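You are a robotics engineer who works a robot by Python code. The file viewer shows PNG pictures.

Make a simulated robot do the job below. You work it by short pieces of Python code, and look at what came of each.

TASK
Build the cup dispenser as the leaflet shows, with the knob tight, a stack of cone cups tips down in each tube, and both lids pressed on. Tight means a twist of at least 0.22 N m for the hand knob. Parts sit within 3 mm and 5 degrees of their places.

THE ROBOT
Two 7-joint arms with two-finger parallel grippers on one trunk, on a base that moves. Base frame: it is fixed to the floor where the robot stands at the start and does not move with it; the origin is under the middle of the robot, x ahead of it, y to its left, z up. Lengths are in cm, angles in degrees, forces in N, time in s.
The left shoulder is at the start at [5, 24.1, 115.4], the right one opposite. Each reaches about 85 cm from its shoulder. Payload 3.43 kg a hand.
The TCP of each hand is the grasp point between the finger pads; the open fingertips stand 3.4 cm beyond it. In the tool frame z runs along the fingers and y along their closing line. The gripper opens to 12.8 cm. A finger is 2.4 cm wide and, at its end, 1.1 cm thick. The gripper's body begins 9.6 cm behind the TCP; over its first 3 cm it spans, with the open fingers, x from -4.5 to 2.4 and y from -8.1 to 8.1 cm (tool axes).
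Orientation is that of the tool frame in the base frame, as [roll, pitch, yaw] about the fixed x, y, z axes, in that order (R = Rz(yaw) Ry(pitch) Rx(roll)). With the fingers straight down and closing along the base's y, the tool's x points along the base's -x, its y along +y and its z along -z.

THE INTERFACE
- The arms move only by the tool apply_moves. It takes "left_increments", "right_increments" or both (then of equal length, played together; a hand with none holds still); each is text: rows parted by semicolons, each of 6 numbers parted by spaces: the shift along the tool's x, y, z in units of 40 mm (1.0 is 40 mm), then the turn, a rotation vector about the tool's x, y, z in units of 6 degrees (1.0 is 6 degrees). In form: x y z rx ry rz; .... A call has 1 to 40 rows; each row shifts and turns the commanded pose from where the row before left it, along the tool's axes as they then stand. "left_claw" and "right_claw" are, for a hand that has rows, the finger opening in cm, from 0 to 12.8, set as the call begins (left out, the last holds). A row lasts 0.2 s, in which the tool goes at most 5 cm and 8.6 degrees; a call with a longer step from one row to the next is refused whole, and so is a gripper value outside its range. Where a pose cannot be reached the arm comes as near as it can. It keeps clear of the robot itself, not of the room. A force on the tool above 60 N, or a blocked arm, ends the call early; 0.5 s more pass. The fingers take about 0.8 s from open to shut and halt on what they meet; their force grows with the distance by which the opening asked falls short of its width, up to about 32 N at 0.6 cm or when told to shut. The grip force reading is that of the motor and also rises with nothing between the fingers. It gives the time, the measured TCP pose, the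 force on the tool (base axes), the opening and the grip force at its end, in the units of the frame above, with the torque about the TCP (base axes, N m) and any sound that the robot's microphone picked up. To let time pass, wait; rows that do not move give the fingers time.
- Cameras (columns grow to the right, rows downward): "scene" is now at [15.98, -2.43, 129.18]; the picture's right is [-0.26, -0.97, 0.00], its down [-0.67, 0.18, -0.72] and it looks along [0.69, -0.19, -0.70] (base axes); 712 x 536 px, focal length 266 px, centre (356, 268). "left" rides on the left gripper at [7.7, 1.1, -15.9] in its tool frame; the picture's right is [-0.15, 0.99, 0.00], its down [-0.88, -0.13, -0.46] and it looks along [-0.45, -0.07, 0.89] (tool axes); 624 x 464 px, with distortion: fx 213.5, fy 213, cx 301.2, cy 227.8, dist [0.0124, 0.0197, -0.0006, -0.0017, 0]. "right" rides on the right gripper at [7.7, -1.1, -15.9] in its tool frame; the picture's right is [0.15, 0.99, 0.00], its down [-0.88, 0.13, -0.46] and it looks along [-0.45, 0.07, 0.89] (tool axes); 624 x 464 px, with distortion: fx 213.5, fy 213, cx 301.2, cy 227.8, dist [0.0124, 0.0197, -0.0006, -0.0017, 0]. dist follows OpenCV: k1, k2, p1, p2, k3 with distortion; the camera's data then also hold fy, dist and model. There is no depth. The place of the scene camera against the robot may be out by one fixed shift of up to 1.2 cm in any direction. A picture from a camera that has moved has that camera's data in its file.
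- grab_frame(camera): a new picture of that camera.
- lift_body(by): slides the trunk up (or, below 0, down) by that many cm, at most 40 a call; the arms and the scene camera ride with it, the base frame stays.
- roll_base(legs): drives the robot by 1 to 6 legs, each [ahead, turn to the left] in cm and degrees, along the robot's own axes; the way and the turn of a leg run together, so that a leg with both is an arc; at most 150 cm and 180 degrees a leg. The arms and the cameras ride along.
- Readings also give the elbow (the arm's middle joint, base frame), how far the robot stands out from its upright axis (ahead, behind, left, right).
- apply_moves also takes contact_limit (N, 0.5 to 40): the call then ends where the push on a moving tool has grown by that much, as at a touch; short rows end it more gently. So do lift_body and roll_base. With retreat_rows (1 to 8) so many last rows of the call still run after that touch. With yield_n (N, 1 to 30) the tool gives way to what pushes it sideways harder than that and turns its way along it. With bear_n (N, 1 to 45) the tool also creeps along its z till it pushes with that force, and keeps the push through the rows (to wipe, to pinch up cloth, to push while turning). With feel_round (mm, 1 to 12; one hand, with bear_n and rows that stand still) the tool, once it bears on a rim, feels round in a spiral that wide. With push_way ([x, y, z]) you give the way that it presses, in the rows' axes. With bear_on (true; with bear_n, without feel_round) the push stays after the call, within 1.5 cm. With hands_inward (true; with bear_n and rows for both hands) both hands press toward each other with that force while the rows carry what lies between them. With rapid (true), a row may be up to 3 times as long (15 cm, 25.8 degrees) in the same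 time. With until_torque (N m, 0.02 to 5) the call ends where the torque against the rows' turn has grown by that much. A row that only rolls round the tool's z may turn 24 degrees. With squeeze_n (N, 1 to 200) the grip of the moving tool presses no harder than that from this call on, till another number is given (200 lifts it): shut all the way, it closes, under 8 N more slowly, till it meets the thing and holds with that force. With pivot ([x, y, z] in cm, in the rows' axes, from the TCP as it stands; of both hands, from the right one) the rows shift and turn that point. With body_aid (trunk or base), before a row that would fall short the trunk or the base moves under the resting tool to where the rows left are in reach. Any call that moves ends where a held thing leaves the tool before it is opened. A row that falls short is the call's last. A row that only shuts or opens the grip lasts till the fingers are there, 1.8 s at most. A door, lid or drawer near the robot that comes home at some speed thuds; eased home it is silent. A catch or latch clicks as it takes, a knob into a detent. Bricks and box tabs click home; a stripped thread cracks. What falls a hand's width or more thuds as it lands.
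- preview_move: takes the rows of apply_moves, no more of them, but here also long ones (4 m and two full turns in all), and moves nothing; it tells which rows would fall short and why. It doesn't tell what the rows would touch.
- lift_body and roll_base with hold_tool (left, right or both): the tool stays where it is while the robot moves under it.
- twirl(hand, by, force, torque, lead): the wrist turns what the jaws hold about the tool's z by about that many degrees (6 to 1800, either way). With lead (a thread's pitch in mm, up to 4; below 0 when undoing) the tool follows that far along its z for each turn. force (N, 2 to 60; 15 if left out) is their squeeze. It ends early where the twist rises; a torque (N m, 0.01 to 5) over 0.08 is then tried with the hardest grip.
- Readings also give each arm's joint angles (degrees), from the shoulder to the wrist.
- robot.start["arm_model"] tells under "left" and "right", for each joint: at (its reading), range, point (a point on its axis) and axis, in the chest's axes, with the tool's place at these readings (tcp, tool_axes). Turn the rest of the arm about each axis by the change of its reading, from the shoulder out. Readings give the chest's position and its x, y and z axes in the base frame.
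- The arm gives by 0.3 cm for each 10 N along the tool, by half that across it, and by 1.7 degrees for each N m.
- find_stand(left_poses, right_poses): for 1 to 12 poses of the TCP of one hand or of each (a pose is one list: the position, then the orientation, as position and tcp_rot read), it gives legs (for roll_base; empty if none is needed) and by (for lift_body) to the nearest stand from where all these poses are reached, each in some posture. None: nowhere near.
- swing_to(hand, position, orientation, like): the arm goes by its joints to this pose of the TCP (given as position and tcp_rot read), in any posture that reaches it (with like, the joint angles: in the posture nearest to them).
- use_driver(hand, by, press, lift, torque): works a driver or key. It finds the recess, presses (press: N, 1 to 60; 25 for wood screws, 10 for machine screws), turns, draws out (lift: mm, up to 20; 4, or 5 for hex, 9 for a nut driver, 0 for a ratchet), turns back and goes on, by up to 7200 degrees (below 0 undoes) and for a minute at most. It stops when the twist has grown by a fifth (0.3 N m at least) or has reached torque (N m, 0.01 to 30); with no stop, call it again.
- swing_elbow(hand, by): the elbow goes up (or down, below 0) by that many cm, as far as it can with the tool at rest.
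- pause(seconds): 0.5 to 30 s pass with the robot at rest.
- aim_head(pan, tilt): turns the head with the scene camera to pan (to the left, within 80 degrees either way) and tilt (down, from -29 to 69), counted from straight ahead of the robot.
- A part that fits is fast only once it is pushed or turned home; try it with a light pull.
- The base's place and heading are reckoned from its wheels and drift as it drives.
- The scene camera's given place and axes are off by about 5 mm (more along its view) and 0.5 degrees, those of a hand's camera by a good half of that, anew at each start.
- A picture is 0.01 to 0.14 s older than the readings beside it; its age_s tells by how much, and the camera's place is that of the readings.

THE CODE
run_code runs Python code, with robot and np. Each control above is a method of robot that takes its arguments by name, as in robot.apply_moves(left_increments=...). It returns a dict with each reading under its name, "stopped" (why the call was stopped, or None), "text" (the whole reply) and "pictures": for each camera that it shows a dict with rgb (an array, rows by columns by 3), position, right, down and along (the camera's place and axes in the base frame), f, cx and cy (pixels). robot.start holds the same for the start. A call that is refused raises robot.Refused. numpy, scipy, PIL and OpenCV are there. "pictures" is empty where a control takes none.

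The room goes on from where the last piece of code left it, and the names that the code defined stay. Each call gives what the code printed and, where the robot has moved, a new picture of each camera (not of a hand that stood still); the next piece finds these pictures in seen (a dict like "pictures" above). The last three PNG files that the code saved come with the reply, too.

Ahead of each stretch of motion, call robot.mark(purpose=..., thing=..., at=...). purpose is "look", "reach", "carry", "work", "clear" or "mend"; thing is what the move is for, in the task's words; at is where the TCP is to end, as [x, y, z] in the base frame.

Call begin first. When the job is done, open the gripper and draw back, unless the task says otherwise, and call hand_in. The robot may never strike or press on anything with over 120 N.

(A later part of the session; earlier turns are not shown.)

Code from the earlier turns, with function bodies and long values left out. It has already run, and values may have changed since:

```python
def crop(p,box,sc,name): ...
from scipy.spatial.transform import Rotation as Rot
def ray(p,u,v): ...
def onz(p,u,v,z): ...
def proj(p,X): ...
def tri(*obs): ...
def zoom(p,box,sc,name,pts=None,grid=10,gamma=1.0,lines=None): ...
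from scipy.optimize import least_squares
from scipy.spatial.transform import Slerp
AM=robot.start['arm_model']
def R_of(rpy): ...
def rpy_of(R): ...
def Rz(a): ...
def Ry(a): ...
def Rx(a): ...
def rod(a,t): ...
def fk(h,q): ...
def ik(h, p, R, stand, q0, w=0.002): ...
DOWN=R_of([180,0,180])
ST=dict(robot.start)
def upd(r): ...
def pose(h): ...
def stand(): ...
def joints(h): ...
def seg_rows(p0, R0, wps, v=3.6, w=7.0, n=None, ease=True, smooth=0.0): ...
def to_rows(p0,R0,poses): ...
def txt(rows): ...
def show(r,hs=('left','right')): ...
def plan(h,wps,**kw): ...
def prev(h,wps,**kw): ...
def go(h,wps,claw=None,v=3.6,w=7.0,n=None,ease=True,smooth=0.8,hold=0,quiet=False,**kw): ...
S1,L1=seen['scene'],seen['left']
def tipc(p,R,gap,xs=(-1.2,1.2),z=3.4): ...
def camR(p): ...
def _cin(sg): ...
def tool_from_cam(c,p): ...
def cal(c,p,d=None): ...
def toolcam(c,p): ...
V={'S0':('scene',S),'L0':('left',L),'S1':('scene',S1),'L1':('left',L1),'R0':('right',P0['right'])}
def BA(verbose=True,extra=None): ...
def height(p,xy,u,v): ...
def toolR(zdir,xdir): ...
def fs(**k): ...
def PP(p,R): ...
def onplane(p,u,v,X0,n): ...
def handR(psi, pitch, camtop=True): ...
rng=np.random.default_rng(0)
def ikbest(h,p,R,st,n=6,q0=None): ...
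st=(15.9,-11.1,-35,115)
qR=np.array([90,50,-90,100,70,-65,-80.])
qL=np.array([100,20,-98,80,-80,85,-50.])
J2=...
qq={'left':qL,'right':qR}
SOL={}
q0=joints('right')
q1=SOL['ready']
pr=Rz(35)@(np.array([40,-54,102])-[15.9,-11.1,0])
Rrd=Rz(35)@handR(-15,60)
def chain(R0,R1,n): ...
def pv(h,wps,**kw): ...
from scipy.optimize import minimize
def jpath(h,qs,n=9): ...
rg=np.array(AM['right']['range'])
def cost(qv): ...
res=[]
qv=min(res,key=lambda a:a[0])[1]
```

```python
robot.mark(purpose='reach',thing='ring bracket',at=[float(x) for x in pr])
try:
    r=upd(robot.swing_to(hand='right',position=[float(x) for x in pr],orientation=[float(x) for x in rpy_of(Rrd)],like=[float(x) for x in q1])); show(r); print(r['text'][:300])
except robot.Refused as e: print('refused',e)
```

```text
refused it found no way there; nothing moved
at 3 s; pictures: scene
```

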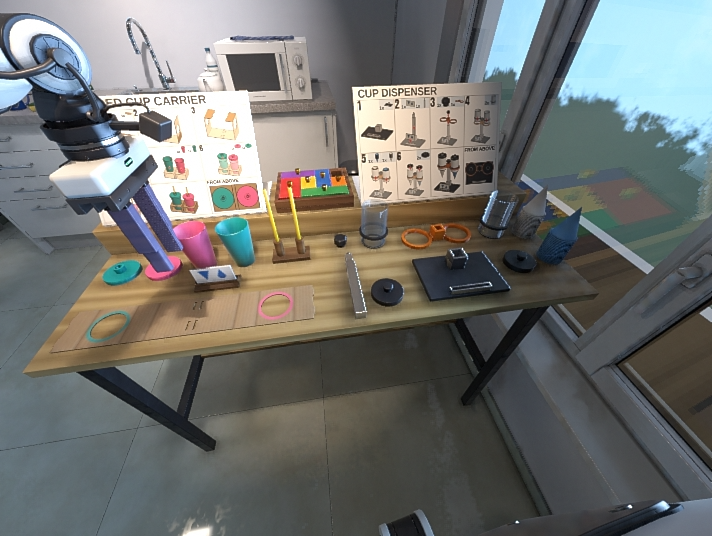

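```python
def fkv(h,Q):
    m=AM[h]; N=len(Q); R=np.tile(np.eye(3),(N,1,1)); t=np.zeros((N,3)); pts=[]
    for i in range(7):
        a=np.array(m['axis'][i]); a=a/np.linalg.norm(a); p=np.array(m['point'][i])
        pts.append(R@p+t)
        K=np.array([[0,-a[2],a[1]],[a[2],0,-a[0]],[-a[1],a[0],0]]); th=np.radians(Q[:,i]-m['at'][i])[:,None,None]
        Ri=np.eye(3)+np.sin(th)*K+(1-np.cos(th))*(K@K)
        t=t+np.einsum('nij,nj->ni',R,p-Ri@p); R=R@Ri
    return R@np.array(m['tcp'])+t,R@np.array(m['tool_axes']).T,np.stack(pts,1)
def segcost(A,B,n=11):
    N=len(B); ts=np.linspace(0,1,n)
    Q=(A[:,None,:]+(B-A)[:,None,:]*ts[None,:,None]).reshape(-1,7)
    p,R,pts=fkv('right',Q); p=(p+[0,0,115]).reshape(N,n,3); pts=(pts+[0,0,115]).reshape(N,n,7,3)
    a,b=p[:,:1],p[:,-1:]; d=b-a; u=np.clip(((p-a)*d).sum(-1)/((d*d).sum(-1)+1e-6),0,1)
    dev=np.linalg.norm(p-a-u[...,None]*d,axis=-1).max(1)
    sink=np.minimum(a[:,0,2],b[:,0,2])-p[...,2].min(1)
    ln=np.linalg.norm(np.diff(p,axis=1),axis=-1).sum(1)
    pen=np.maximum(0,dev-16)+np.maximum(0,sink-3)+np.maximum(0,-63-p[...,1].min(1))+np.maximum(0,-62-pts[:,:,5,1].min(1))+np.maximum(0,p[...,0].max(1)-68)
    pen+=np.maximum(0,np.minimum(102-p[...,2],p[...,0]-30)).max(1)+np.maximum(0,pts[:,:,3,1].max(1)+23.5)
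    for X_ in (p,pts[:,:,5]): pen+=np.maximum(0,36-np.linalg.norm(X_[...,:2],axis=-1)).max(1)
    return ln+.08*np.abs(B-A).sum(1)+8*pen,pen,p[:,-1],R.reshape(N,n,3,3)[:,-1]
def cem(f,lo,hi,it=30,N=1500):
    Xs=rng.uniform(lo,hi,(N*4,len(lo)))
    for k in range(it):
        c=f(Xs); E=Xs[np.argsort(c)[:60]]
        Xs=np.clip(np.r_[E[:5],rng.multivariate_normal(E.mean(0),np.cov(E.T)*1.5+.3*np.eye(len(lo)),N)],lo,hi)
    c=f(Xs); return Xs[np.argmin(c)],c.min()
lo=rg[:,0]+8; hi=rg[:,1]-8
def f1(B):
    c,pen,p,R=segcost(np.tile(q0,(len(B),1)),B); c2,pen2,_,_=segcost(B,np.tile(q1,(len(B),1)))
    return c+c2
for i in range(3):
    qv,c=cem(f1,lo,hi,it=22,N=800); print(qv.round(),round(c),segcost(q0[None],qv[None])[1:3],segcost(qv[None],q1[None])[1])
print(jpath('right',[q0,qv,q1],7).round())
```

```text
[-58.  38.  28.  97.  63. 107.  15.] 255 (array([0.]), array([[ 12.86, -59.36, 106.21]])) [1.52]
[-58.  38.  28.  98.  65. 107. -37.] 255 (array([0.]), array([[ 12.78, -59.66, 106.02]])) [1.47]
[-58.  38.  28.  97.  63. 107.  43.] 255 (array([0.]), array([[ 12.84, -59.31, 106.16]])) [1.52]
[[ 14. -51. 107.  16. -24. 144.  14. -51. 130.]
 [  6. -52. 105.  31. -28. 132.  17. -54. 126.]
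 [  0. -54. 110.  35. -31. 114.  20. -56. 123.]
 [  1. -56. 116.  28. -35.  97.  24. -57. 118.]
 [  7. -58. 119.  13. -38.  88.  27. -56. 108.]
 [ 13. -59. 115.  -3. -41.  90.  23. -55.  94.]
 [ 13. -59. 106. -14. -44. 101.   8. -54.  84.]
 [ 13. -59. 106. -14. -44. 101.   8. -54.  84.]
 [ 35. -54. 104.  -5. -45.  95.  23. -46.  85.]
 [ 52. -39. 108.   5. -47.  94.  34. -38.  92.]
 [ 56. -20. 112.  14. -48.  97.  39. -31. 102.]
 [ 53.  -8. 110.  20. -49. 104.  39. -27. 111.]
 [ 49. -10. 105.  21. -50. 111.  37. -25. 118.]
 [ 44. -21. 102.  19. -52. 118.  33. -25. 122.]]
at 3 s; pictures: none, as the robot has not moved
```

```python
def f2(B):
    c,pen,p,R=segcost(np.tile(q0,(len(B),1)),B)
    return c+np.linalg.norm(p-pr,axis=1)+.08*np.abs(B-q1).sum(1)
for j3max,j6 in((-10,(-107,-15)),(20,(-107,-15)),(-10,(15,107)),(-40,(15,107))):
    l2=lo.copy();h2=hi.copy();h2[2]=j3max;l2[5],h2[5]=j6
    qv,c=cem(f2,l2,h2,it=22,N=800); o=segcost(q0[None],qv[None]); print(qv.round(),round(c),o[1],o[2],o[3][0][:,2],o[3][0][:,0])
    print(jpath('right',[q0,qv],6).round())
```

```text
[ 162.   65.  -10.  135.  -93. -107.  -53.] 217 [0.] [[-19.77 -45.89 111.72]] [-0.18 -0.57 -0.8 ] [ 0.93  0.15 -0.32]
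[[ 14. -51. 107.  16. -24. 144.  14. -51. 130.]
 [ -8. -59. 106.  15. -31. 144.   2. -53. 127.]
 [-25. -60. 110.  13. -38. 142.  -9. -49. 124.]
 [-31. -57. 113.  11. -44. 138. -15. -43. 124.]
 [-28. -52. 112.   9. -49. 134. -17. -37. 126.]
 [-20. -46. 112.   7. -52. 128. -15. -33. 131.]]
[160.  32.  20. 136. -87. -77. -32.] 197 [0.] [[-16.46 -54.78 111.8 ]] [-0.07 -0.76 -0.65] [ 1.   -0.02 -0.08]
[[ 14. -51. 107.  16. -24. 144.  14. -51. 130.]
 [ -3. -59. 108.  15. -28. 144.   5. -52. 129.]
 [-16. -62. 112.  14. -32. 144.  -2. -50. 127.]
 [-21. -63. 115.  14. -35. 143.  -8. -47. 126.]
 [-21. -61. 114.  13. -38. 142. -13. -42. 126.]
 [-16. -55. 112.  12. -41. 140. -15. -37. 127.]]
[ 46.  -0. -10. 134.  57. 107. -25.] 150 [0.] [[ 20.33 -40.68 120.11]] [-0.42 -0.89 -0.2 ] [ 0.25 -0.32  0.91]
[[ 14. -51. 107.  16. -24. 144.  14. -51. 130.]
 [  6. -49. 109.  26. -24. 138.  11. -50. 132.]
 [  3. -48. 114.  33. -24. 129.  12. -45. 135.]
 [  5. -46. 119.  36. -24. 118.  18. -38. 137.]
 [ 12. -44. 122.  35. -24. 106.  25. -29. 134.]
 [ 20. -41. 120.  29. -24.  95.  30. -20. 125.]]
[162.  79. -40. 127.  50. 107. -53.] 177 [0.] [[-16.26 -32.23 118.4 ]] [-0.32  0.12 -0.94] [-0.95 -0.06  0.32]
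[[ 14. -51. 107.  16. -24. 144.  14. -51. 130.]
 [  3. -48. 104.  14. -33. 143.  -1. -53. 127.]
 [ -6. -43. 104.  12. -40. 140. -13. -48. 126.]
 [-12. -37. 106.  10. -47. 136. -18. -40. 129.]
 [-16. -33. 112.   8. -51. 130. -16. -34. 135.]
 [-16. -32. 118.   6. -54. 122.  -9. -35. 141.]]
at 3 s; pictures: none, as the robot has not moved
```

```python
def segcost(A,B,n=11):
    N=len(B); ts=np.linspace(0,1,n)
    Q=(A[:,None,:]+(B-A)[:,None,:]*ts[None,:,None]).reshape(-1,7)
    p,R,pts=fkv('right',Q); p=(p+[0,0,115]).reshape(N,n,3); pts=(pts+[0,0,115]).reshape(N,n,7,3)
    a,b=p[:,:1],p[:,-1:]; d=b-a; u=np.clip(((p-a)*d).sum(-1)/((d*d).sum(-1)+1e-6),0,1)
    dev=np.linalg.norm(p-a-u[...,None]*d,axis=-1).max(1)
    sink=np.minimum(a[:,0,2],b[:,0,2])-p[...,2].min(1)
    ln=np.linalg.norm(np.diff(p,axis=1),axis=-1).sum(1)
    pen=np.maximum(0,dev-17.5)+np.maximum(0,sink-3.5)+np.maximum(0,-64-p[...,1].min(1))+np.maximum(0,-62-pts[:,:,5,1].min(1))+np.maximum(0,p[...,0].max(1)-68)
    pen+=np.maximum(0,np.minimum(102-p[...,2],p[...,0]-28)).max(1)+np.maximum(0,np.minimum(94-pts[:,:,5,2],pts[:,:,5,0]-30)).max(1)
    pen+=np.maximum(0,27-np.linalg.norm(pts[:,:,3,:2],axis=-1)).max(1)
    for X_ in (p,pts[:,:,5]): pen+=np.maximum(0,36-np.linalg.norm(X_[...,:2],axis=-1)).max(1)
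    return ln+.08*np.abs(B-A).sum(1)+8*pen,pen,p[:,-1],R.reshape(N,n,3,3)[:,-1]
for box in(dict(),{2:(-20,110),5:(-107,20)},{0:(30,120),2:(0,110),3:(30,110),5:(-90,10)}):
    l2=lo.copy();h2=hi.copy()
    for k,(a,b) in box.items(): l2[k],h2[k]=a,b
    qv,c=cem(f1,l2,h2,it=22,N=700); print(qv.round(),round(c),segcost(q0[None],qv[None])[1:3],segcost(qv[None],q1[None])[1])
    print(jpath('right',[q0,qv,q1],5).round())
```

```text
[-58.  40.  31. 106.  57. 107.   1.] 243 (array([0.]), array([[ 14.67, -54.37, 110.78]])) [0.74]
[[ 14. -51. 107.  16. -24. 144.  14. -51. 130.]
 [  1. -51. 107.  34. -30. 123.  17. -55. 124.]
 [ -2. -53. 117.  28. -35.  97.  22. -56. 119.]
 [  8. -54. 121.   5. -40.  88.  25. -55. 105.]
 [ 15. -54. 111. -14. -45. 101.  12. -52.  87.]
 [ 15. -54. 111. -14. -45. 101.  12. -52.  87.]
 [ 43. -44. 111.   0. -46.  94.  29. -40.  92.]
 [ 54. -18. 116.  14. -48.  97.  37. -31. 104.]
 [ 50.  -7. 108.  21. -50. 108.  37. -26. 115.]
 [ 44. -21. 102.  19. -52. 118.  33. -25. 122.]]
[-49.   3. 110. 136.  98. -74.   4.] 269 (array([5.01]), array([[ 11.41, -56.85, 104.64]])) [0.]
[[ 14. -51. 107.  16. -24. 144.  14. -51. 130.]
 [  6. -62. 101.  35. -25. 124.  21. -50. 115.]
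 [  0. -68. 109.  30. -26.  97.  13. -50. 103.]
 [  8. -67. 115.   6. -27.  84.  -2. -49. 103.]
 [ 11. -57. 105. -19. -28.  95.  -8. -48. 115.]
 [ 11. -57. 105. -19. -28.  95.  -8. -48. 115.]
 [ 38. -39. 107.   0. -36.  87.  16. -48. 109.]
 [ 42. -15. 116.  18. -42.  93.  30. -35. 120.]
 [ 41.  -8. 110.  24. -47. 107.  32. -24. 125.]
 [ 44. -21. 102.  19. -52. 118.  33. -25. 122.]]
[ 30.  65.  24. 110.  24.  10.  64.] 447 (array([22.86]), array([[ 37.23, -43.78, 151.69]])) [0.65]
[[ 14. -51. 107.  16. -24. 144.  14. -51. 130.]
 [ -5. -57. 108.  28. -33. 133.  10. -55. 126.]
 [-16. -57. 129.  31. -41. 118.   7. -56. 130.]
 [  0. -51. 154.  23. -48. 107.  14. -53. 135.]
 [ 37. -44. 152.  13. -53. 105.  28. -50. 131.]
 [ 37. -44. 152.  13. -53. 105.  28. -50. 131.]
 [ 48. -34. 146.  16. -52. 108.  33. -42. 130.]
 [ 55. -23. 134.  18. -52. 111.  34. -34. 129.]
 [ 53. -18. 117.  19. -52. 114.  34. -28. 126.]
 [ 44. -21. 102.  19. -52. 118.  33. -25. 122.]]
at 3 s; pictures: none, as the robot has not moved
```

```python
def ik_sw(h,p,R,stand,q0,phi):
    # phi: elbow angle about the shoulder-wrist line, 0=down, +90=outward, -90=inward
    Rb=Rz(stand[2]); c=np.array([stand[0],stand[1],stand[3]]); pl=Rb.T@(np.array(p,float)-c); Rl=Rb.T@R
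    sg=1 if h=='left' else -1
    sh=np.array([5,24.11*sg,0]); w=pl-23.6*Rl[:,2]; ax=(w-sh)/np.linalg.norm(w-sh)
    dn=np.array([0,0,-1.])-ax*(-ax[2]); dn/=np.linalg.norm(dn); out=np.cross(ax,dn)*sg
    nrm=-np.sin(np.radians(phi))*dn+np.cos(np.radians(phi))*out
    def f(q):
        a,B,pts=fk(h,q); return np.r_[a-pl,20*Rot.from_matrix(B@Rl.T).as_rotvec(),(pts[3]-sh)@nrm]
    r=least_squares(f,q0,max_nfev=50); return r.x,np.linalg.norm(r.fun),fk(h,r.x)[2]@Rb.T+c
s0=(0,0,0,115)
for tgt,psi,pit in(([60,-52,106],-25,15),([62,-45,106],-10,20)):
    q=np.array([90,50,-90,90,20,-40,-100.])
    for phi in range(90,-181,-30):
        q,e,pts=ik_sw('right',tgt,handR(psi,pit),s0,q,phi); print(phi,q.round(),round(e,2),pts[3].round())
```

```text
90 [ 74.  81. -78. 108.  13. -53. -98.] 0.0 [ 12. -54. 113.]
60 [  22.   61.   -9.  108.   13.  -59. -127.] 0.0 [ 13. -51. 102.]
30 [  22.   38.    9.  108.    9.  -63. -155.] 0.0 [ 16. -43.  93.]
0 [  30.   15.   24.  108.    3.  -66. -182.] 0.0 [ 21. -33.  90.]
-30 [  43.   -5.   41.  108.   -3.  -66. -209.] 0.0 [ 27. -23.  93.]
-60 [  62.  -20.   64.  108.   -9.  -64. -236.] 0.0 [ 32. -15. 102.]
-90 [  87.  -25.   92.  108.  -13.  -59. -264.] 0.0 [ 34. -13. 113.]
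-120 [ 112.  -18.  120.  108.  -13.  -53. -293.] 0.0 [ 33. -16. 125.]
-150 [ 130.   -3.  142.  108.  -11.  -48. -324.] 0.0 [ 30. -24. 134.]
-180 [ 142.   18.  158.  108.   -4.  -45. -358.] 0.0 [ 24. -34. 137.]
90 [  86.   79.  -87.  108.   28.  -43. -112.] 0.0 [ 13. -54. 115.]
60 [  30.   62.  -15.  108.   30.  -55. -140.] 0.0 [ 14. -51. 103.]
30 [  27.   38.    6.  108.   25.  -67. -165.] 0.0 [ 18. -43.  94.]
0 [  33.   15.   21.  108.   15.  -75. -190.] 0.0 [ 23. -33.  91.]
-30 [  45.   -6.   39.  108.    4.  -79. -214.] 0.0 [ 28. -22.  94.]
-60 [  64.  -21.   62.  108.   -9.  -78. -239.] 0.0 [ 32. -15. 103.]
-90 [  89.  -27.   91.  108.  -20.  -72. -264.] 0.0 [ 34. -12. 115.]
-120 [ 114.  -21.  119.  108.  -27.  -62. -289.] 0.0 [ 32. -15. 126.]
-150 [ 133.   -5.  142.  108.  -30.  -50. -315.] 0.0 [ 29. -23. 135.]
-180 [ 144.   16.  159.  108.  -24.  -38. -346.] 0.0 [ 24. -33. 138.]
at 3 s; pictures: none, as the robot has not moved
```

```python
def f3(Z):
    A,B=Z[:,:7],Z[:,7:]; N=len(Z)
    return segcost(np.tile(q0,(N,1)),A,9)[0]+segcost(A,B,9)[0]+segcost(B,np.tile(q1,(N,1)),9)[0]
def cem2(f,x0,sd,lo,hi,it=30,N=600):
    Xs=np.clip(x0+rng.normal(0,sd,(N,len(x0))),lo,hi)
    for k in range(it):
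        c=f(Xs); E=Xs[np.argsort(c)[:60]]
        Xs=np.clip(np.r_[E[:5],rng.multivariate_normal(E.mean(0),np.cov(E.T)*1.5+.5*np.eye(len(lo)),N)],lo,hi)
    c=f(Xs); return Xs[np.argmin(c)],c.min()
z,c=cem2(f3,np.array([80,-15,92,108,-13,-50,10,25,30,10,108,9,-63,-70.]),15,np.r_[lo,lo],np.r_[hi,hi],it=35)
va,vb=z[:7],z[7:]; print(va.round(),vb.round(),c,[segcost(a[None],b[None])[1] for a,b in((q0,va),(va,vb),(vb,q1))])
print(jpath('right',[q0,va,vb,q1],5).round())
```

```text
[ 56.  -5.  47. 114.  25. 107.  68.] [-16.  71. -26. 118.  28. 107. -47.] 187.77433276326684 [array([0.]), array([0.]), array([0.])]
[[ 14. -51. 107.  16. -24. 144.  14. -51. 130.]
 [  8. -49. 108.  27. -24. 137.  16. -51. 130.]
 [  6. -47. 113.  34. -24. 125.  21. -50. 130.]
 [  8. -45. 115.  36. -23. 112.  28. -48. 127.]
 [ 12. -42. 115.  32. -23.  99.  35. -44. 120.]
 [ 12. -42. 115.  32. -23.  99.  35. -44. 120.]
 [ 12. -41. 120.  25. -33.  93.  36. -43. 119.]
 [ 16. -37. 122.  16. -41.  92.  37. -39. 112.]
 [ 21. -33. 119.   8. -49.  96.  35. -37. 101.]
 [ 22. -29. 112.   4. -53. 104.  25. -38.  90.]
 [ 22. -29. 112.   4. -53. 104.  25. -38.  90.]
 [ 38. -19. 114.   9. -53. 104.  31. -34.  97.]
 [ 48. -12. 111.  14. -52. 106.  35. -30. 105.]
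 [ 50. -11. 105.  18. -52. 111.  35. -27. 114.]
 [ 44. -21. 102.  19. -52. 118.  33. -25. 122.]]
at 3 s; pictures: none, as the robot has not moved
```

```python
def f4(Z):
    A,B=Z[:,:7],Z[:,7:]; N=len(Z)
    c2,_,p,R=segcost(A,B,9)
    ang=np.degrees(np.arccos(np.clip((np.einsum('nij,ij->n',R,Rrd)-1)/2,-1,1)))
    return segcost(np.tile(q0,(N,1)),A,9)[0]+c2+3*np.linalg.norm(p-[50,-20,103],axis=1)+.5*ang
l2=np.r_[lo,lo];h2=np.r_[hi,hi]; h2[5]=-10;h2[12]=-30;h2[9]=0; l2[1]=-19
for x0 in([80,-15,92,108,-13,-50,10,45,25,-20,108,30,-80,-150.],[40,-5,70,120,10,-60,0,60,40,-50,115,50,-80,-150.]):
    z,c=cem2(f4,np.array(x0),15,l2,h2,it=35)
    va,vb=z[:7],z[7:]; print(va.round(),vb.round(),c,[segcost(a[None],b[None])[1] for a,b in((q0,va),(va,vb))],fk('right',vb)[1].round(2))
    print(jpath('right',[q0,va,vb],6).round())
```

```text
[ 33. -19.  68. 136.  23. -11.  40.] [  27.    8.   -1.  136.   20. -107. -164.] 181.94510555665138 [array([0.]), array([0.])] [[ 0.61  0.12  0.79]
 [-0.09 -0.97  0.22]
 [ 0.79 -0.2  -0.58]]
[[ 14. -51. 107.  16. -24. 144.  14. -51. 130.]
 [  7. -56. 107.  27. -22. 137.  18. -49. 127.]
 [  4. -60. 113.  34. -21. 125.  21. -48. 123.]
 [  7. -63. 119.  36. -19. 112.  23. -46. 118.]
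 [ 15. -64. 121.  31. -18. 100.  24. -44. 112.]
 [ 25. -63. 116.  22. -16.  90.  22. -42. 105.]
 [ 25. -63. 116.  22. -16.  90.  22. -42. 105.]
 [ 37. -57. 121.  22. -19.  90.  25. -41. 110.]
 [ 47. -48. 123.  22. -21.  89.  27. -38. 113.]
 [ 53. -36. 120.  22. -24.  89.  30. -35. 116.]
 [ 54. -26. 112.  22. -26.  89.  31. -30. 117.]
 [ 50. -20. 103.  21. -28.  89.  32. -25. 117.]]
[ 31. -15.  64. 136.  31. -11.   1.] [  24.   19.   -1.  136.   33.  -96. -162.] 185.90660138143738 [array([0.]), array([0.01])] [[ 0.55  0.24  0.8 ]
 [-0.02 -0.95  0.3 ]
 [ 0.83 -0.19 -0.52]]
[[ 14. -51. 107.  16. -24. 144.  14. -51. 130.]
 [  7. -56. 107.  27. -23. 137.  17. -50. 127.]
 [  3. -61. 113.  34. -22. 125.  20. -48. 123.]
 [  6. -63. 120.  36. -20. 111.  23. -47. 118.]
 [ 15. -64. 124.  31. -19.  99.  23. -45. 113.]
 [ 26. -62. 120.  21. -18.  89.  22. -43. 107.]
 [ 26. -62. 120.  21. -18.  89.  22. -43. 107.]
 [ 37. -55. 125.  21. -21.  89.  25. -41. 111.]
 [ 46. -46. 126.  21. -25.  88.  27. -39. 114.]
 [ 52. -35. 122.  20. -28.  88.  29. -35. 116.]
 [ 53. -25. 114.  20. -31.  89.  31. -31. 117.]
 [ 50. -20. 103.  19. -34.  89.  31. -27. 115.]]
at 3 s; pictures: none, as the robot has not moved
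```

```python
def f5(A):
    N=len(A); return segcost(np.tile(q0,(N,1)),A,9)[0]+segcost(A,np.tile(q1,(N,1)),9)[0]
l2=lo.copy();h2=hi.copy(); h2[5]=10; l2[0]=-15; l2[1]=-15
z,c=cem2(f5,np.array([20,0,65,132,25,-20,0.]),15,l2,h2,it=25); print(z.round(),c,segcost(q0[None],z[None])[1],segcost(z[None],q1[None])[1]); print(jpath('right',[q0,z,q1],6).round())
for va,vb in(([28,-8,62,132,28,-15,0],[30,30,-12,132,40,-92,-155]),([20,-5,60,132,28,-15,0],[45,45,-30,130,55,-88,-150])):
    va=np.array(va,float);vb=np.array(vb,float)
    print([segcost(a[None],b[None])[1] for a,b in((q0,va),(va,vb))],fk('right',vb)[1].round(2)); print(jpath('right',[q0,va,vb],6).round())
```

```text
[ -15.    2.  104.  136.  101. -107.  -47.] 319.94143461593035 [10.67] [1.29]
[[ 14. -51. 107.  16. -24. 144.  14. -51. 130.]
 [  9. -62. 104.  31. -25. 133.  20. -50. 121.]
 [  6. -70. 110.  36. -25. 115.  19. -50. 111.]
 [ 12. -69. 117.  30. -26.  97.  13. -49. 104.]
 [ 22. -59. 113.  15. -27.  86.   4. -49. 103.]
 [ 19. -46.  99.  -3. -27.  85.  -3. -48. 107.]
 [ 19. -46.  99.  -3. -27.  85.  -3. -48. 107.]
 [ 35. -35. 110.  10. -34.  86.  16. -49. 111.]
 [ 40. -21. 118.  21. -39.  93.  26. -40. 122.]
 [ 40. -11. 117.  26. -44. 103.  29. -29. 128.]
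 [ 42. -11. 109.  25. -48. 112.  31. -23. 127.]
 [ 44. -21. 102.  19. -52. 118.  33. -25. 122.]]
[array([3.53]), array([2.1])] [[ 0.6   0.32  0.74]
 [ 0.09 -0.94  0.34]
 [ 0.8  -0.13 -0.59]]
[[ 14. -51. 107.  16. -24. 144.  14. -51. 130.]
 [  6. -57. 107.  28. -24. 136.  17. -50. 127.]
 [  2. -62. 114.  35. -23. 124.  20. -49. 123.]
 [  6. -65. 123.  36. -23. 111.  22. -48. 119.]
 [ 17. -65. 126.  31. -22.  98.  23. -47. 113.]
 [ 29. -63. 120.  20. -22.  88.  23. -45. 107.]
 [ 29. -63. 120.  20. -22.  88.  23. -45. 107.]
 [ 41. -55. 127.  21. -25.  88.  26. -43. 112.]
 [ 49. -43. 128.  21. -29.  89.  29. -39. 116.]
 [ 54. -31. 124.  21. -33.  90.  31. -35. 118.]
 [ 54. -22. 114.  21. -36.  91.  33. -30. 118.]
 [ 51. -18. 102.  20. -39.  93.  33. -26. 116.]]
[array([4.68]), array([7.84])] [[ 0.64  0.47  0.61]
 [ 0.31 -0.88  0.35]
 [ 0.7  -0.03 -0.71]]
[[ 14. -51. 107.  16. -24. 144.  14. -51. 130.]
 [  6. -57. 107.  28. -24. 136.  17. -50. 127.]
 [  1. -62. 114.  35. -24. 123.  20. -50. 123.]
 [  5. -65. 124.  35. -24. 108.  22. -49. 118.]
 [ 17. -65. 127.  29. -23.  95.  23. -47. 112.]
 [ 31. -62. 119.  17. -23.  86.  22. -45. 106.]
 [ 31. -62. 119.  17. -23.  86.  22. -45. 106.]
 [ 43. -52. 128.  19. -28.  88.  27. -42. 113.]
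 [ 50. -36. 131.  21. -33.  90.  30. -38. 119.]
 [ 53. -22. 126.  23. -37.  93.  32. -32. 121.]
 [ 53. -15. 115.  23. -42.  97.  33. -27. 121.]
 [ 49. -16. 101.  22. -45. 100.  34. -24. 118.]]
at 3 s; pictures: none, as the robot has not moved
```

```python
def swingq(h,q):
    p,R,_=fk(h,np.array(q,float)); c=np.array(ST['chest position']); Rb=Rz(ST['robot x, y, heading'][2])
    try:
        r=upd(robot.swing_to(hand=h,position=[float(x) for x in Rb@p+c],orientation=[float(x) for x in rpy_of(Rb@R)],like=[float(x) for x in q])); show(r,(h,)); return r
    except robot.Refused as e: print('refused',e)
va=np.array([31,-12,63,135,31,-11,1.]); vb=np.array([25,20,-2,135,33,-95,-158.])
print([segcost(a[None],b[None])[1] for a,b in((q0,va),(va,vb))])
robot.mark(purpose='reach',thing='ring bracket',at=[50,-20,103])
r=swingq('right',va)
if r is not None and not r['stopped'] and np.abs(joints('right')-va).max()<25: r=swingq('right',vb)
```

```text
[array([0.48]), array([0.])]
refused it found no way there; nothing moved
at 3 s; pictures: scene
```

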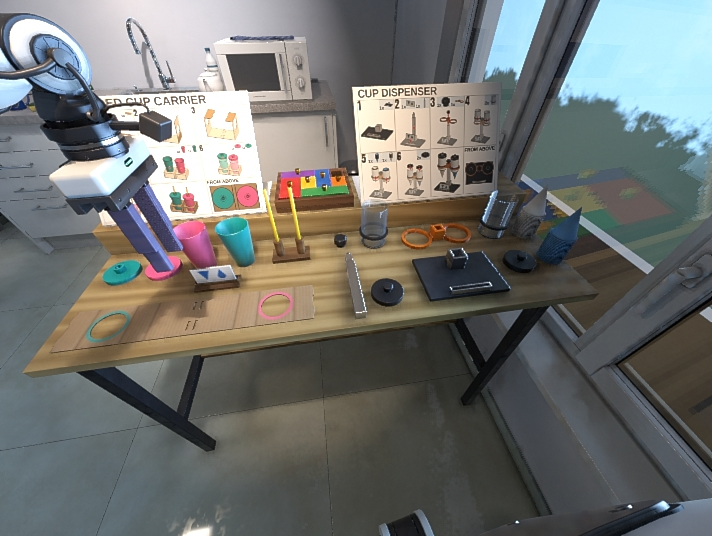

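```python
DEV=14
def segcost(A,B,n=11):
    N=len(B); ts=np.linspace(0,1,n)
    Q=(A[:,None,:]+(B-A)[:,None,:]*ts[None,:,None]).reshape(-1,7)
    p,R,pts=fkv('right',Q); p=(p+[0,0,115]).reshape(N,n,3); pts=(pts+[0,0,115]).reshape(N,n,7,3)
    a,b=p[:,:1],p[:,-1:]; d=b-a; u=np.clip(((p-a)*d).sum(-1)/((d*d).sum(-1)+1e-6),0,1)
    dev=np.linalg.norm(p-a-u[...,None]*d,axis=-1).max(1)
    sink=np.minimum(a[:,0,2],b[:,0,2])-p[...,2].min(1)
    ln=np.linalg.norm(np.diff(p,axis=1),axis=-1).sum(1)
    pen=np.maximum(0,dev-DEV)+np.maximum(0,sink-2.5)+np.maximum(0,-65-p[...,1].min(1))+np.maximum(0,-62-pts[:,:,5,1].min(1))+np.maximum(0,p[...,0].max(1)-68)
    pen+=np.maximum(0,np.minimum(104-p[...,2],p[...,0]-22)).max(1)+np.maximum(0,np.minimum(96-pts[:,:,5,2],pts[:,:,5,0]-30)).max(1)
    pen+=np.maximum(0,np.minimum(89-pts[:,:,3,2],pts[:,:,3,0]-32)).max(1)
    for X_ in (p,pts[:,:,5]): pen+=np.maximum(0,38-np.linalg.norm(X_[...,:2],axis=-1)).max(1)
    return ln+.05*np.abs(B-A).sum(1)+8*pen,pen,p[:,-1],R.reshape(N,n,3,3)[:,-1]
l2=np.r_[lo,lo];h2=np.r_[hi,hi]; l2[1]=1; l2[8]=10; h2[5]=-10; h2[12]=-20; h2[3]=h2[10]=130
for x0 in([110,3,115,95,0,-60,10,25,20,25,100,-10,-70,-70.],[80,3,100,100,0,-70,10,20,35,10,110,9,-70,-70.]):
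    z,c=cem2(f3,np.array(x0),15,l2,h2,it=35)
    va,vb=z[:7],z[7:]; print(va.round(),vb.round(),c,[segcost(a[None],b[None])[1] for a,b in((q0,va),(va,vb),(vb,q1))])
    print(jpath('right',[q0,va,vb,q1],5).round())
```

```text
[ 92.   1.  61. 130.  22. -10. -44.] [  2.  72.  73. 130.  81. -89. -86.] 202.57540001141484 [array([0.04]), array([0.]), array([2.])]
[[ 14. -51. 107.  16. -24. 144.  14. -51. 130.]
 [  5. -58. 108.  24. -25. 140.  14. -51. 129.]
 [ -1. -63. 115.  30. -25. 134.  14. -50. 128.]
 [ -2. -65. 127.  34. -26. 126.  15. -49. 128.]
 [  5. -64. 139.  36. -26. 117.  17. -47. 128.]
 [  5. -64. 139.  36. -26. 117.  17. -47. 128.]
 [  9. -64. 143.  32. -36. 106.  14. -51. 124.]
 [ 18. -60. 145.  23. -44.  99.   9. -51. 125.]
 [ 28. -53. 142.  12. -50. 100.   8. -49. 130.]
 [ 35. -46. 131.   6. -54. 107.  12. -45. 135.]
 [ 35. -46. 131.   6. -54. 107.  12. -45. 135.]
 [ 42. -37. 125.  11. -54. 107.  21. -41. 133.]
 [ 46. -28. 118.  15. -53. 109.  27. -35. 131.]
 [ 46. -21. 110.  18. -52. 113.  31. -29. 127.]
 [ 44. -21. 102.  19. -52. 118.  33. -25. 122.]]
[ 92.   1.  61. 130.  24. -10. -93.] [  10.   68.   74.  130.   81.  -92. -107.] 202.45528001462833 [array([0.07]), array([0.]), array([2.])]
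[[ 14. -51. 107.  16. -24. 144.  14. -51. 130.]
 [  6. -58. 108.  24. -25. 140.  14. -51. 129.]
 [ -1. -63. 115.  30. -25. 134.  14. -50. 128.]
 [ -2. -65. 127.  34. -26. 126.  15. -49. 128.]
 [  5. -64. 139.  36. -26. 117.  17. -47. 128.]
 [  5. -64. 139.  36. -26. 117.  17. -47. 128.]
 [  9. -64. 143.  33. -35. 107.  14. -51. 124.]
 [ 17. -61. 145.  24. -43. 100.   9. -52. 125.]
 [ 26. -54. 142.  15. -49. 100.   7. -50. 129.]
 [ 32. -47. 133.   7. -54. 105.   9. -46. 134.]
 [ 32. -47. 133.   7. -54. 105.   9. -46. 134.]
 [ 41. -38. 128.  12. -53. 107.  19. -42. 134.]
 [ 45. -27. 121.  16. -53. 110.  26. -35. 132.]
 [ 46. -21. 112.  19. -52. 114.  31. -29. 128.]
 [ 44. -21. 102.  19. -52. 118.  33. -25. 122.]]
at 3 s; pictures: none, as the robot has not moved
```

```python
va=np.array([92,3,61,130,23,-10,10.]); vb=np.array([10,68,66,129,78,-90,-65.])
print([segcost(a[None],b[None])[1] for a,b in((q0,va),(va,vb),(vb,q1))])
robot.mark(purpose='reach',thing='ring bracket',at=[float(x) for x in pr])
r=swingq('right',va)
if r is not None and not r['stopped']:
    r=swingq('right',q1)
    if r is None and np.abs(joints('right')-va)[:6].max()<25:
        r=swingq('right',vb)
        if r is not None: r=swingq('right',q1)
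```

```text
[array([0.07]), array([0.]), array([2.])]
t 7.2 stopped: None
right [3.21, -64.09, 138.98] [51.0, -43.5, -10.1] F [-0.1, 0.8, 0.5] T [-0.03, 0.02, 0.03] gap 12.81 0.1 q [150.1, -8.5, 98.1, 130.1, 64.3, -63.6, -66.1] elb [20.53, -21.51, 142.15]
   stand [0.04, 0.11, 0.0] [-0.02, -0.02, 115.33]
t 14.4 stopped: None
right [44.27, -21.42, 102.32] [-180.0, -29.8, 20.0] F [0.2, -0.9, 0.6] T [-0.02, 0.0, -0.03] gap 12.81 0.0 q [97.3, 65.7, -81.9, 130.3, 80.6, -78.2, -133.8] elb [19.36, -51.36, 117.65]
   stand [0.04, 0.11, 0.0] [0.02, 0.02, 115.4]
at 14 s; pictures: scene, right
```

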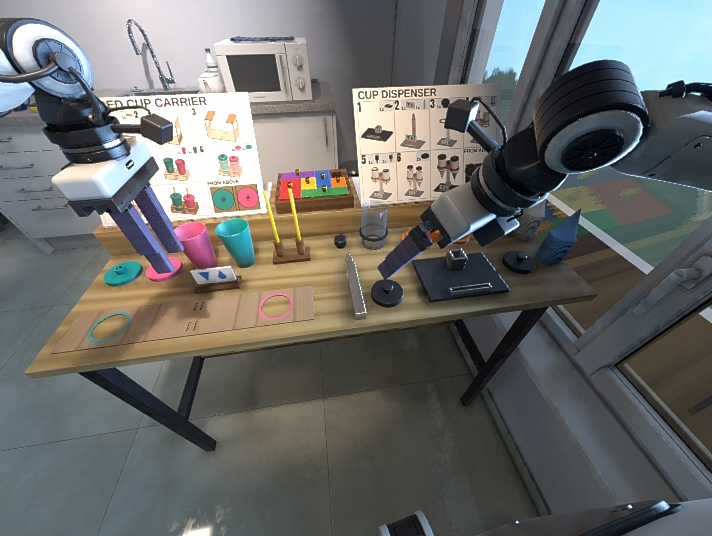

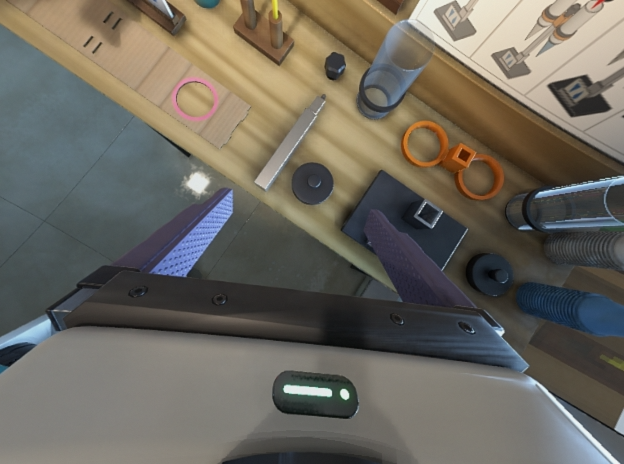

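```python
R2=seen['right']; S2=seen['scene']; V['R2']=('right',R2)
zoom(R2,(230,40,400,215),7,'a.png',gamma=.75)
zoom(R2,(330,110,520,300),6.5,'b.png',gamma=.65)
zoom(R2,(70,0,300,150),5.5,'c.png',gamma=.75)
```

```text
at 14 s; pictures: a.png, b.png, c.png
```

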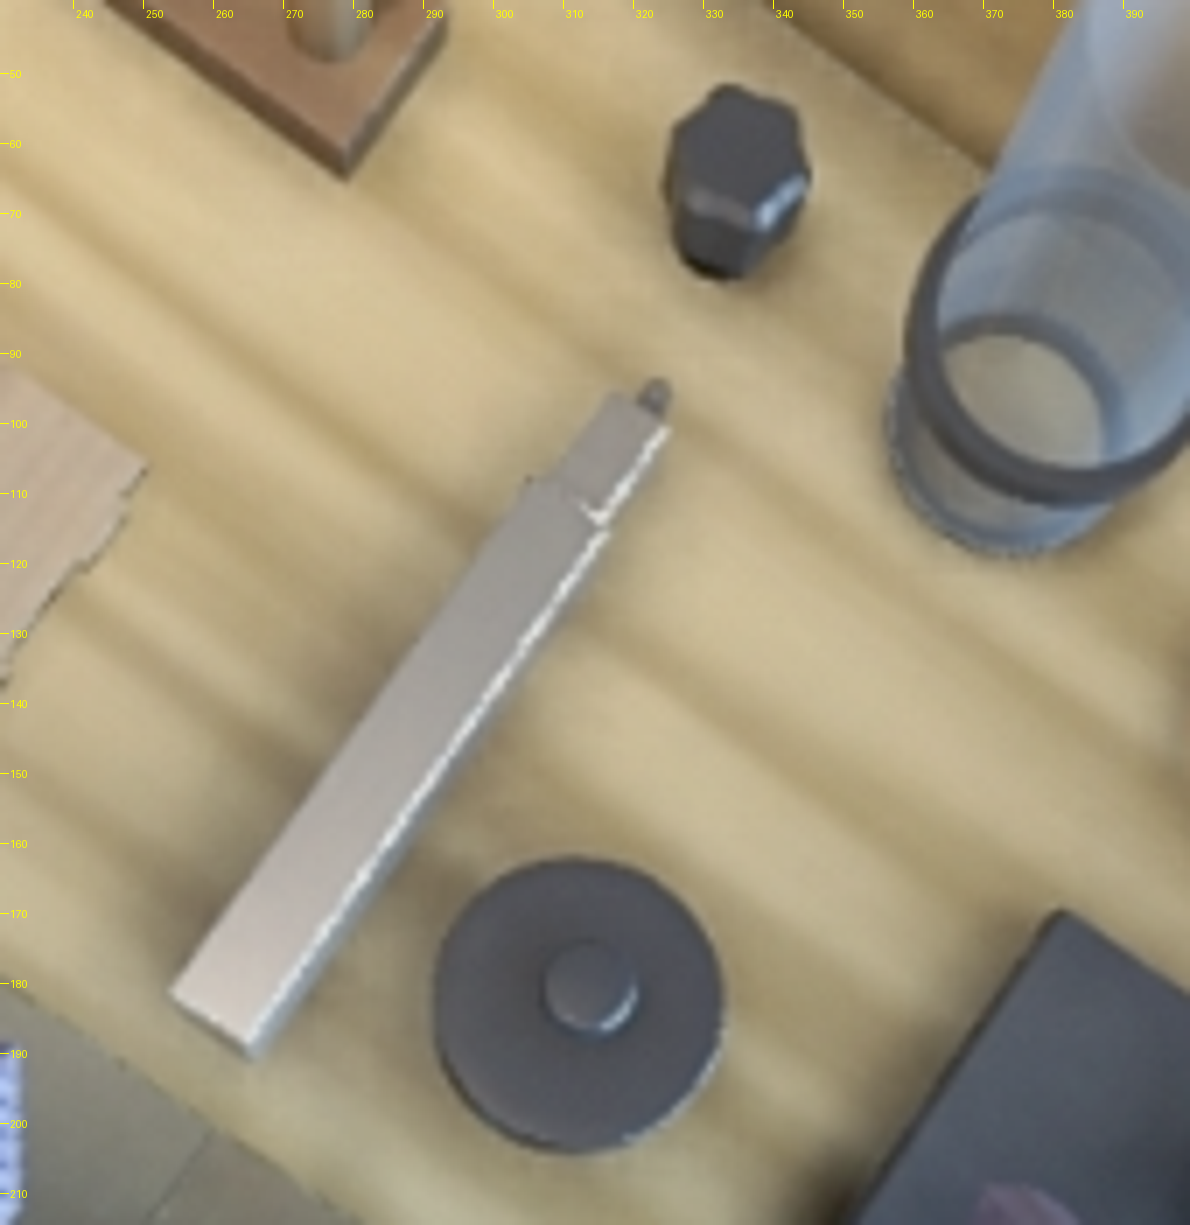

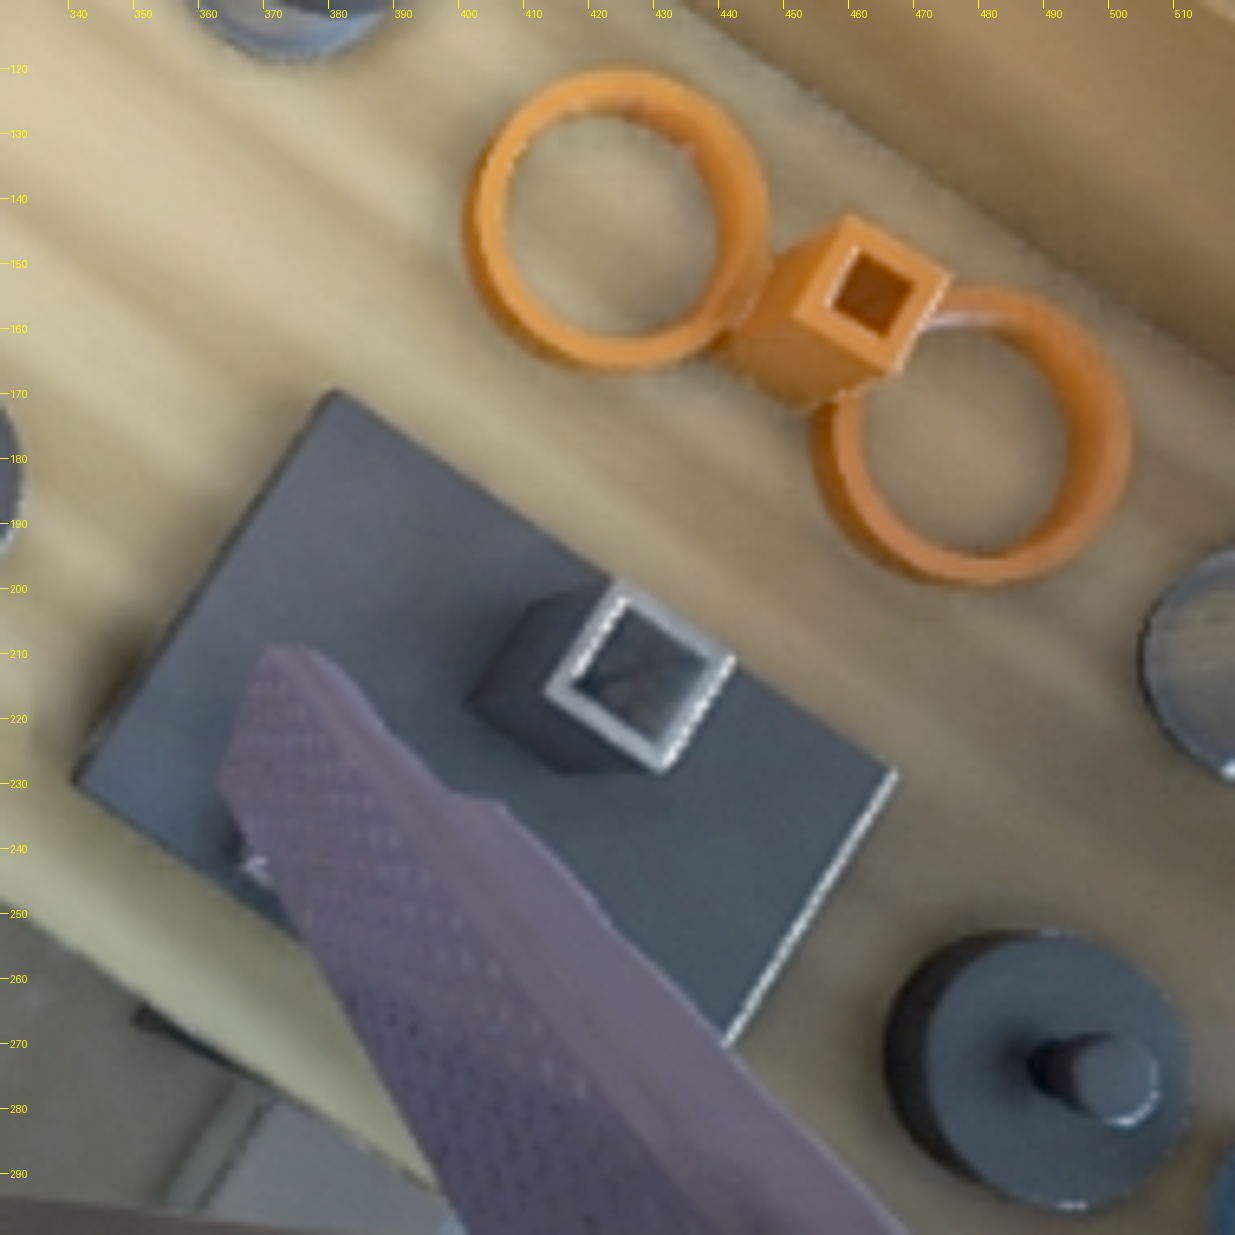

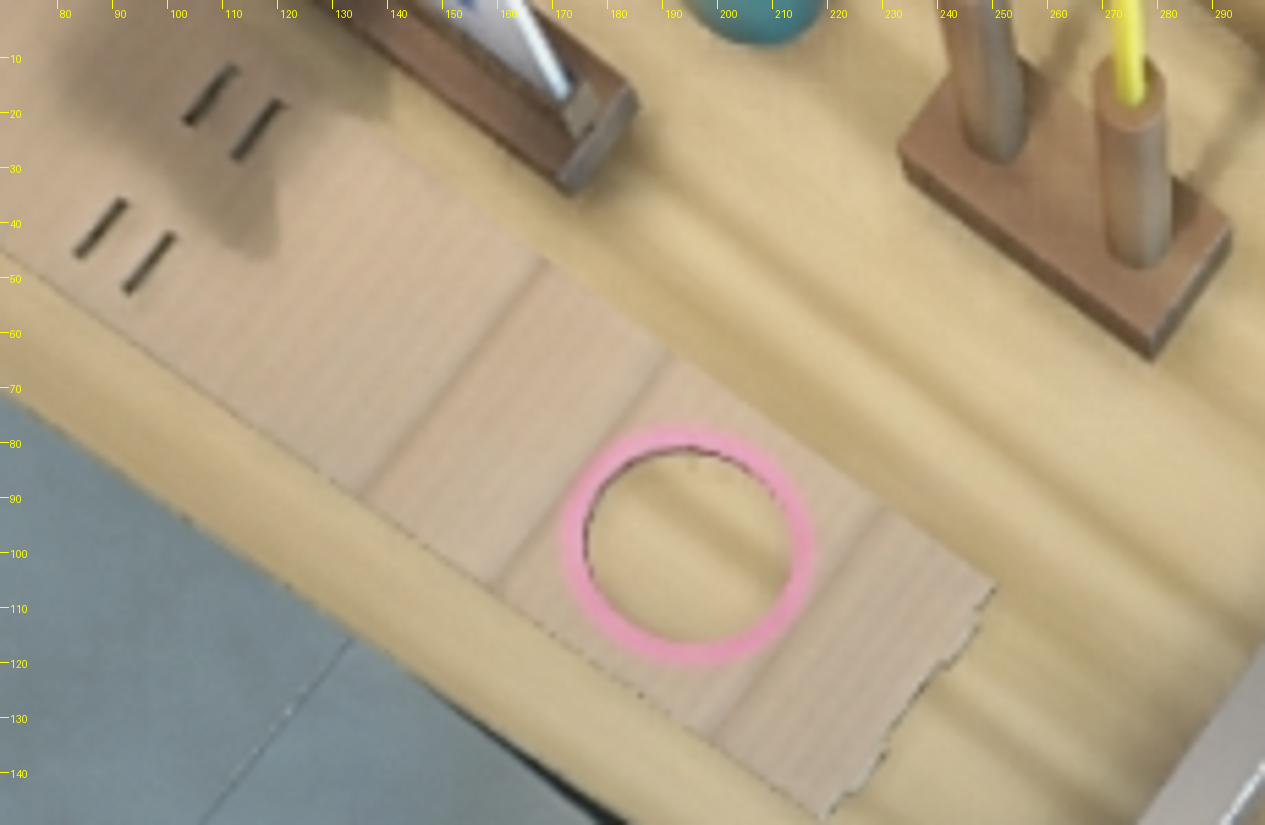

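```python
zoom(S1,(400,215,520,310),11,'a.png',gamma=.7,grid=5)
zoom(S1,(325,225,415,325),11,'b.png',gamma=.7,grid=5)
zoom(R2,(490,160,624,350),6.5,'c.png',gamma=.6)
```

```text
at 14 s; pictures: a.png, b.png, c.png
```

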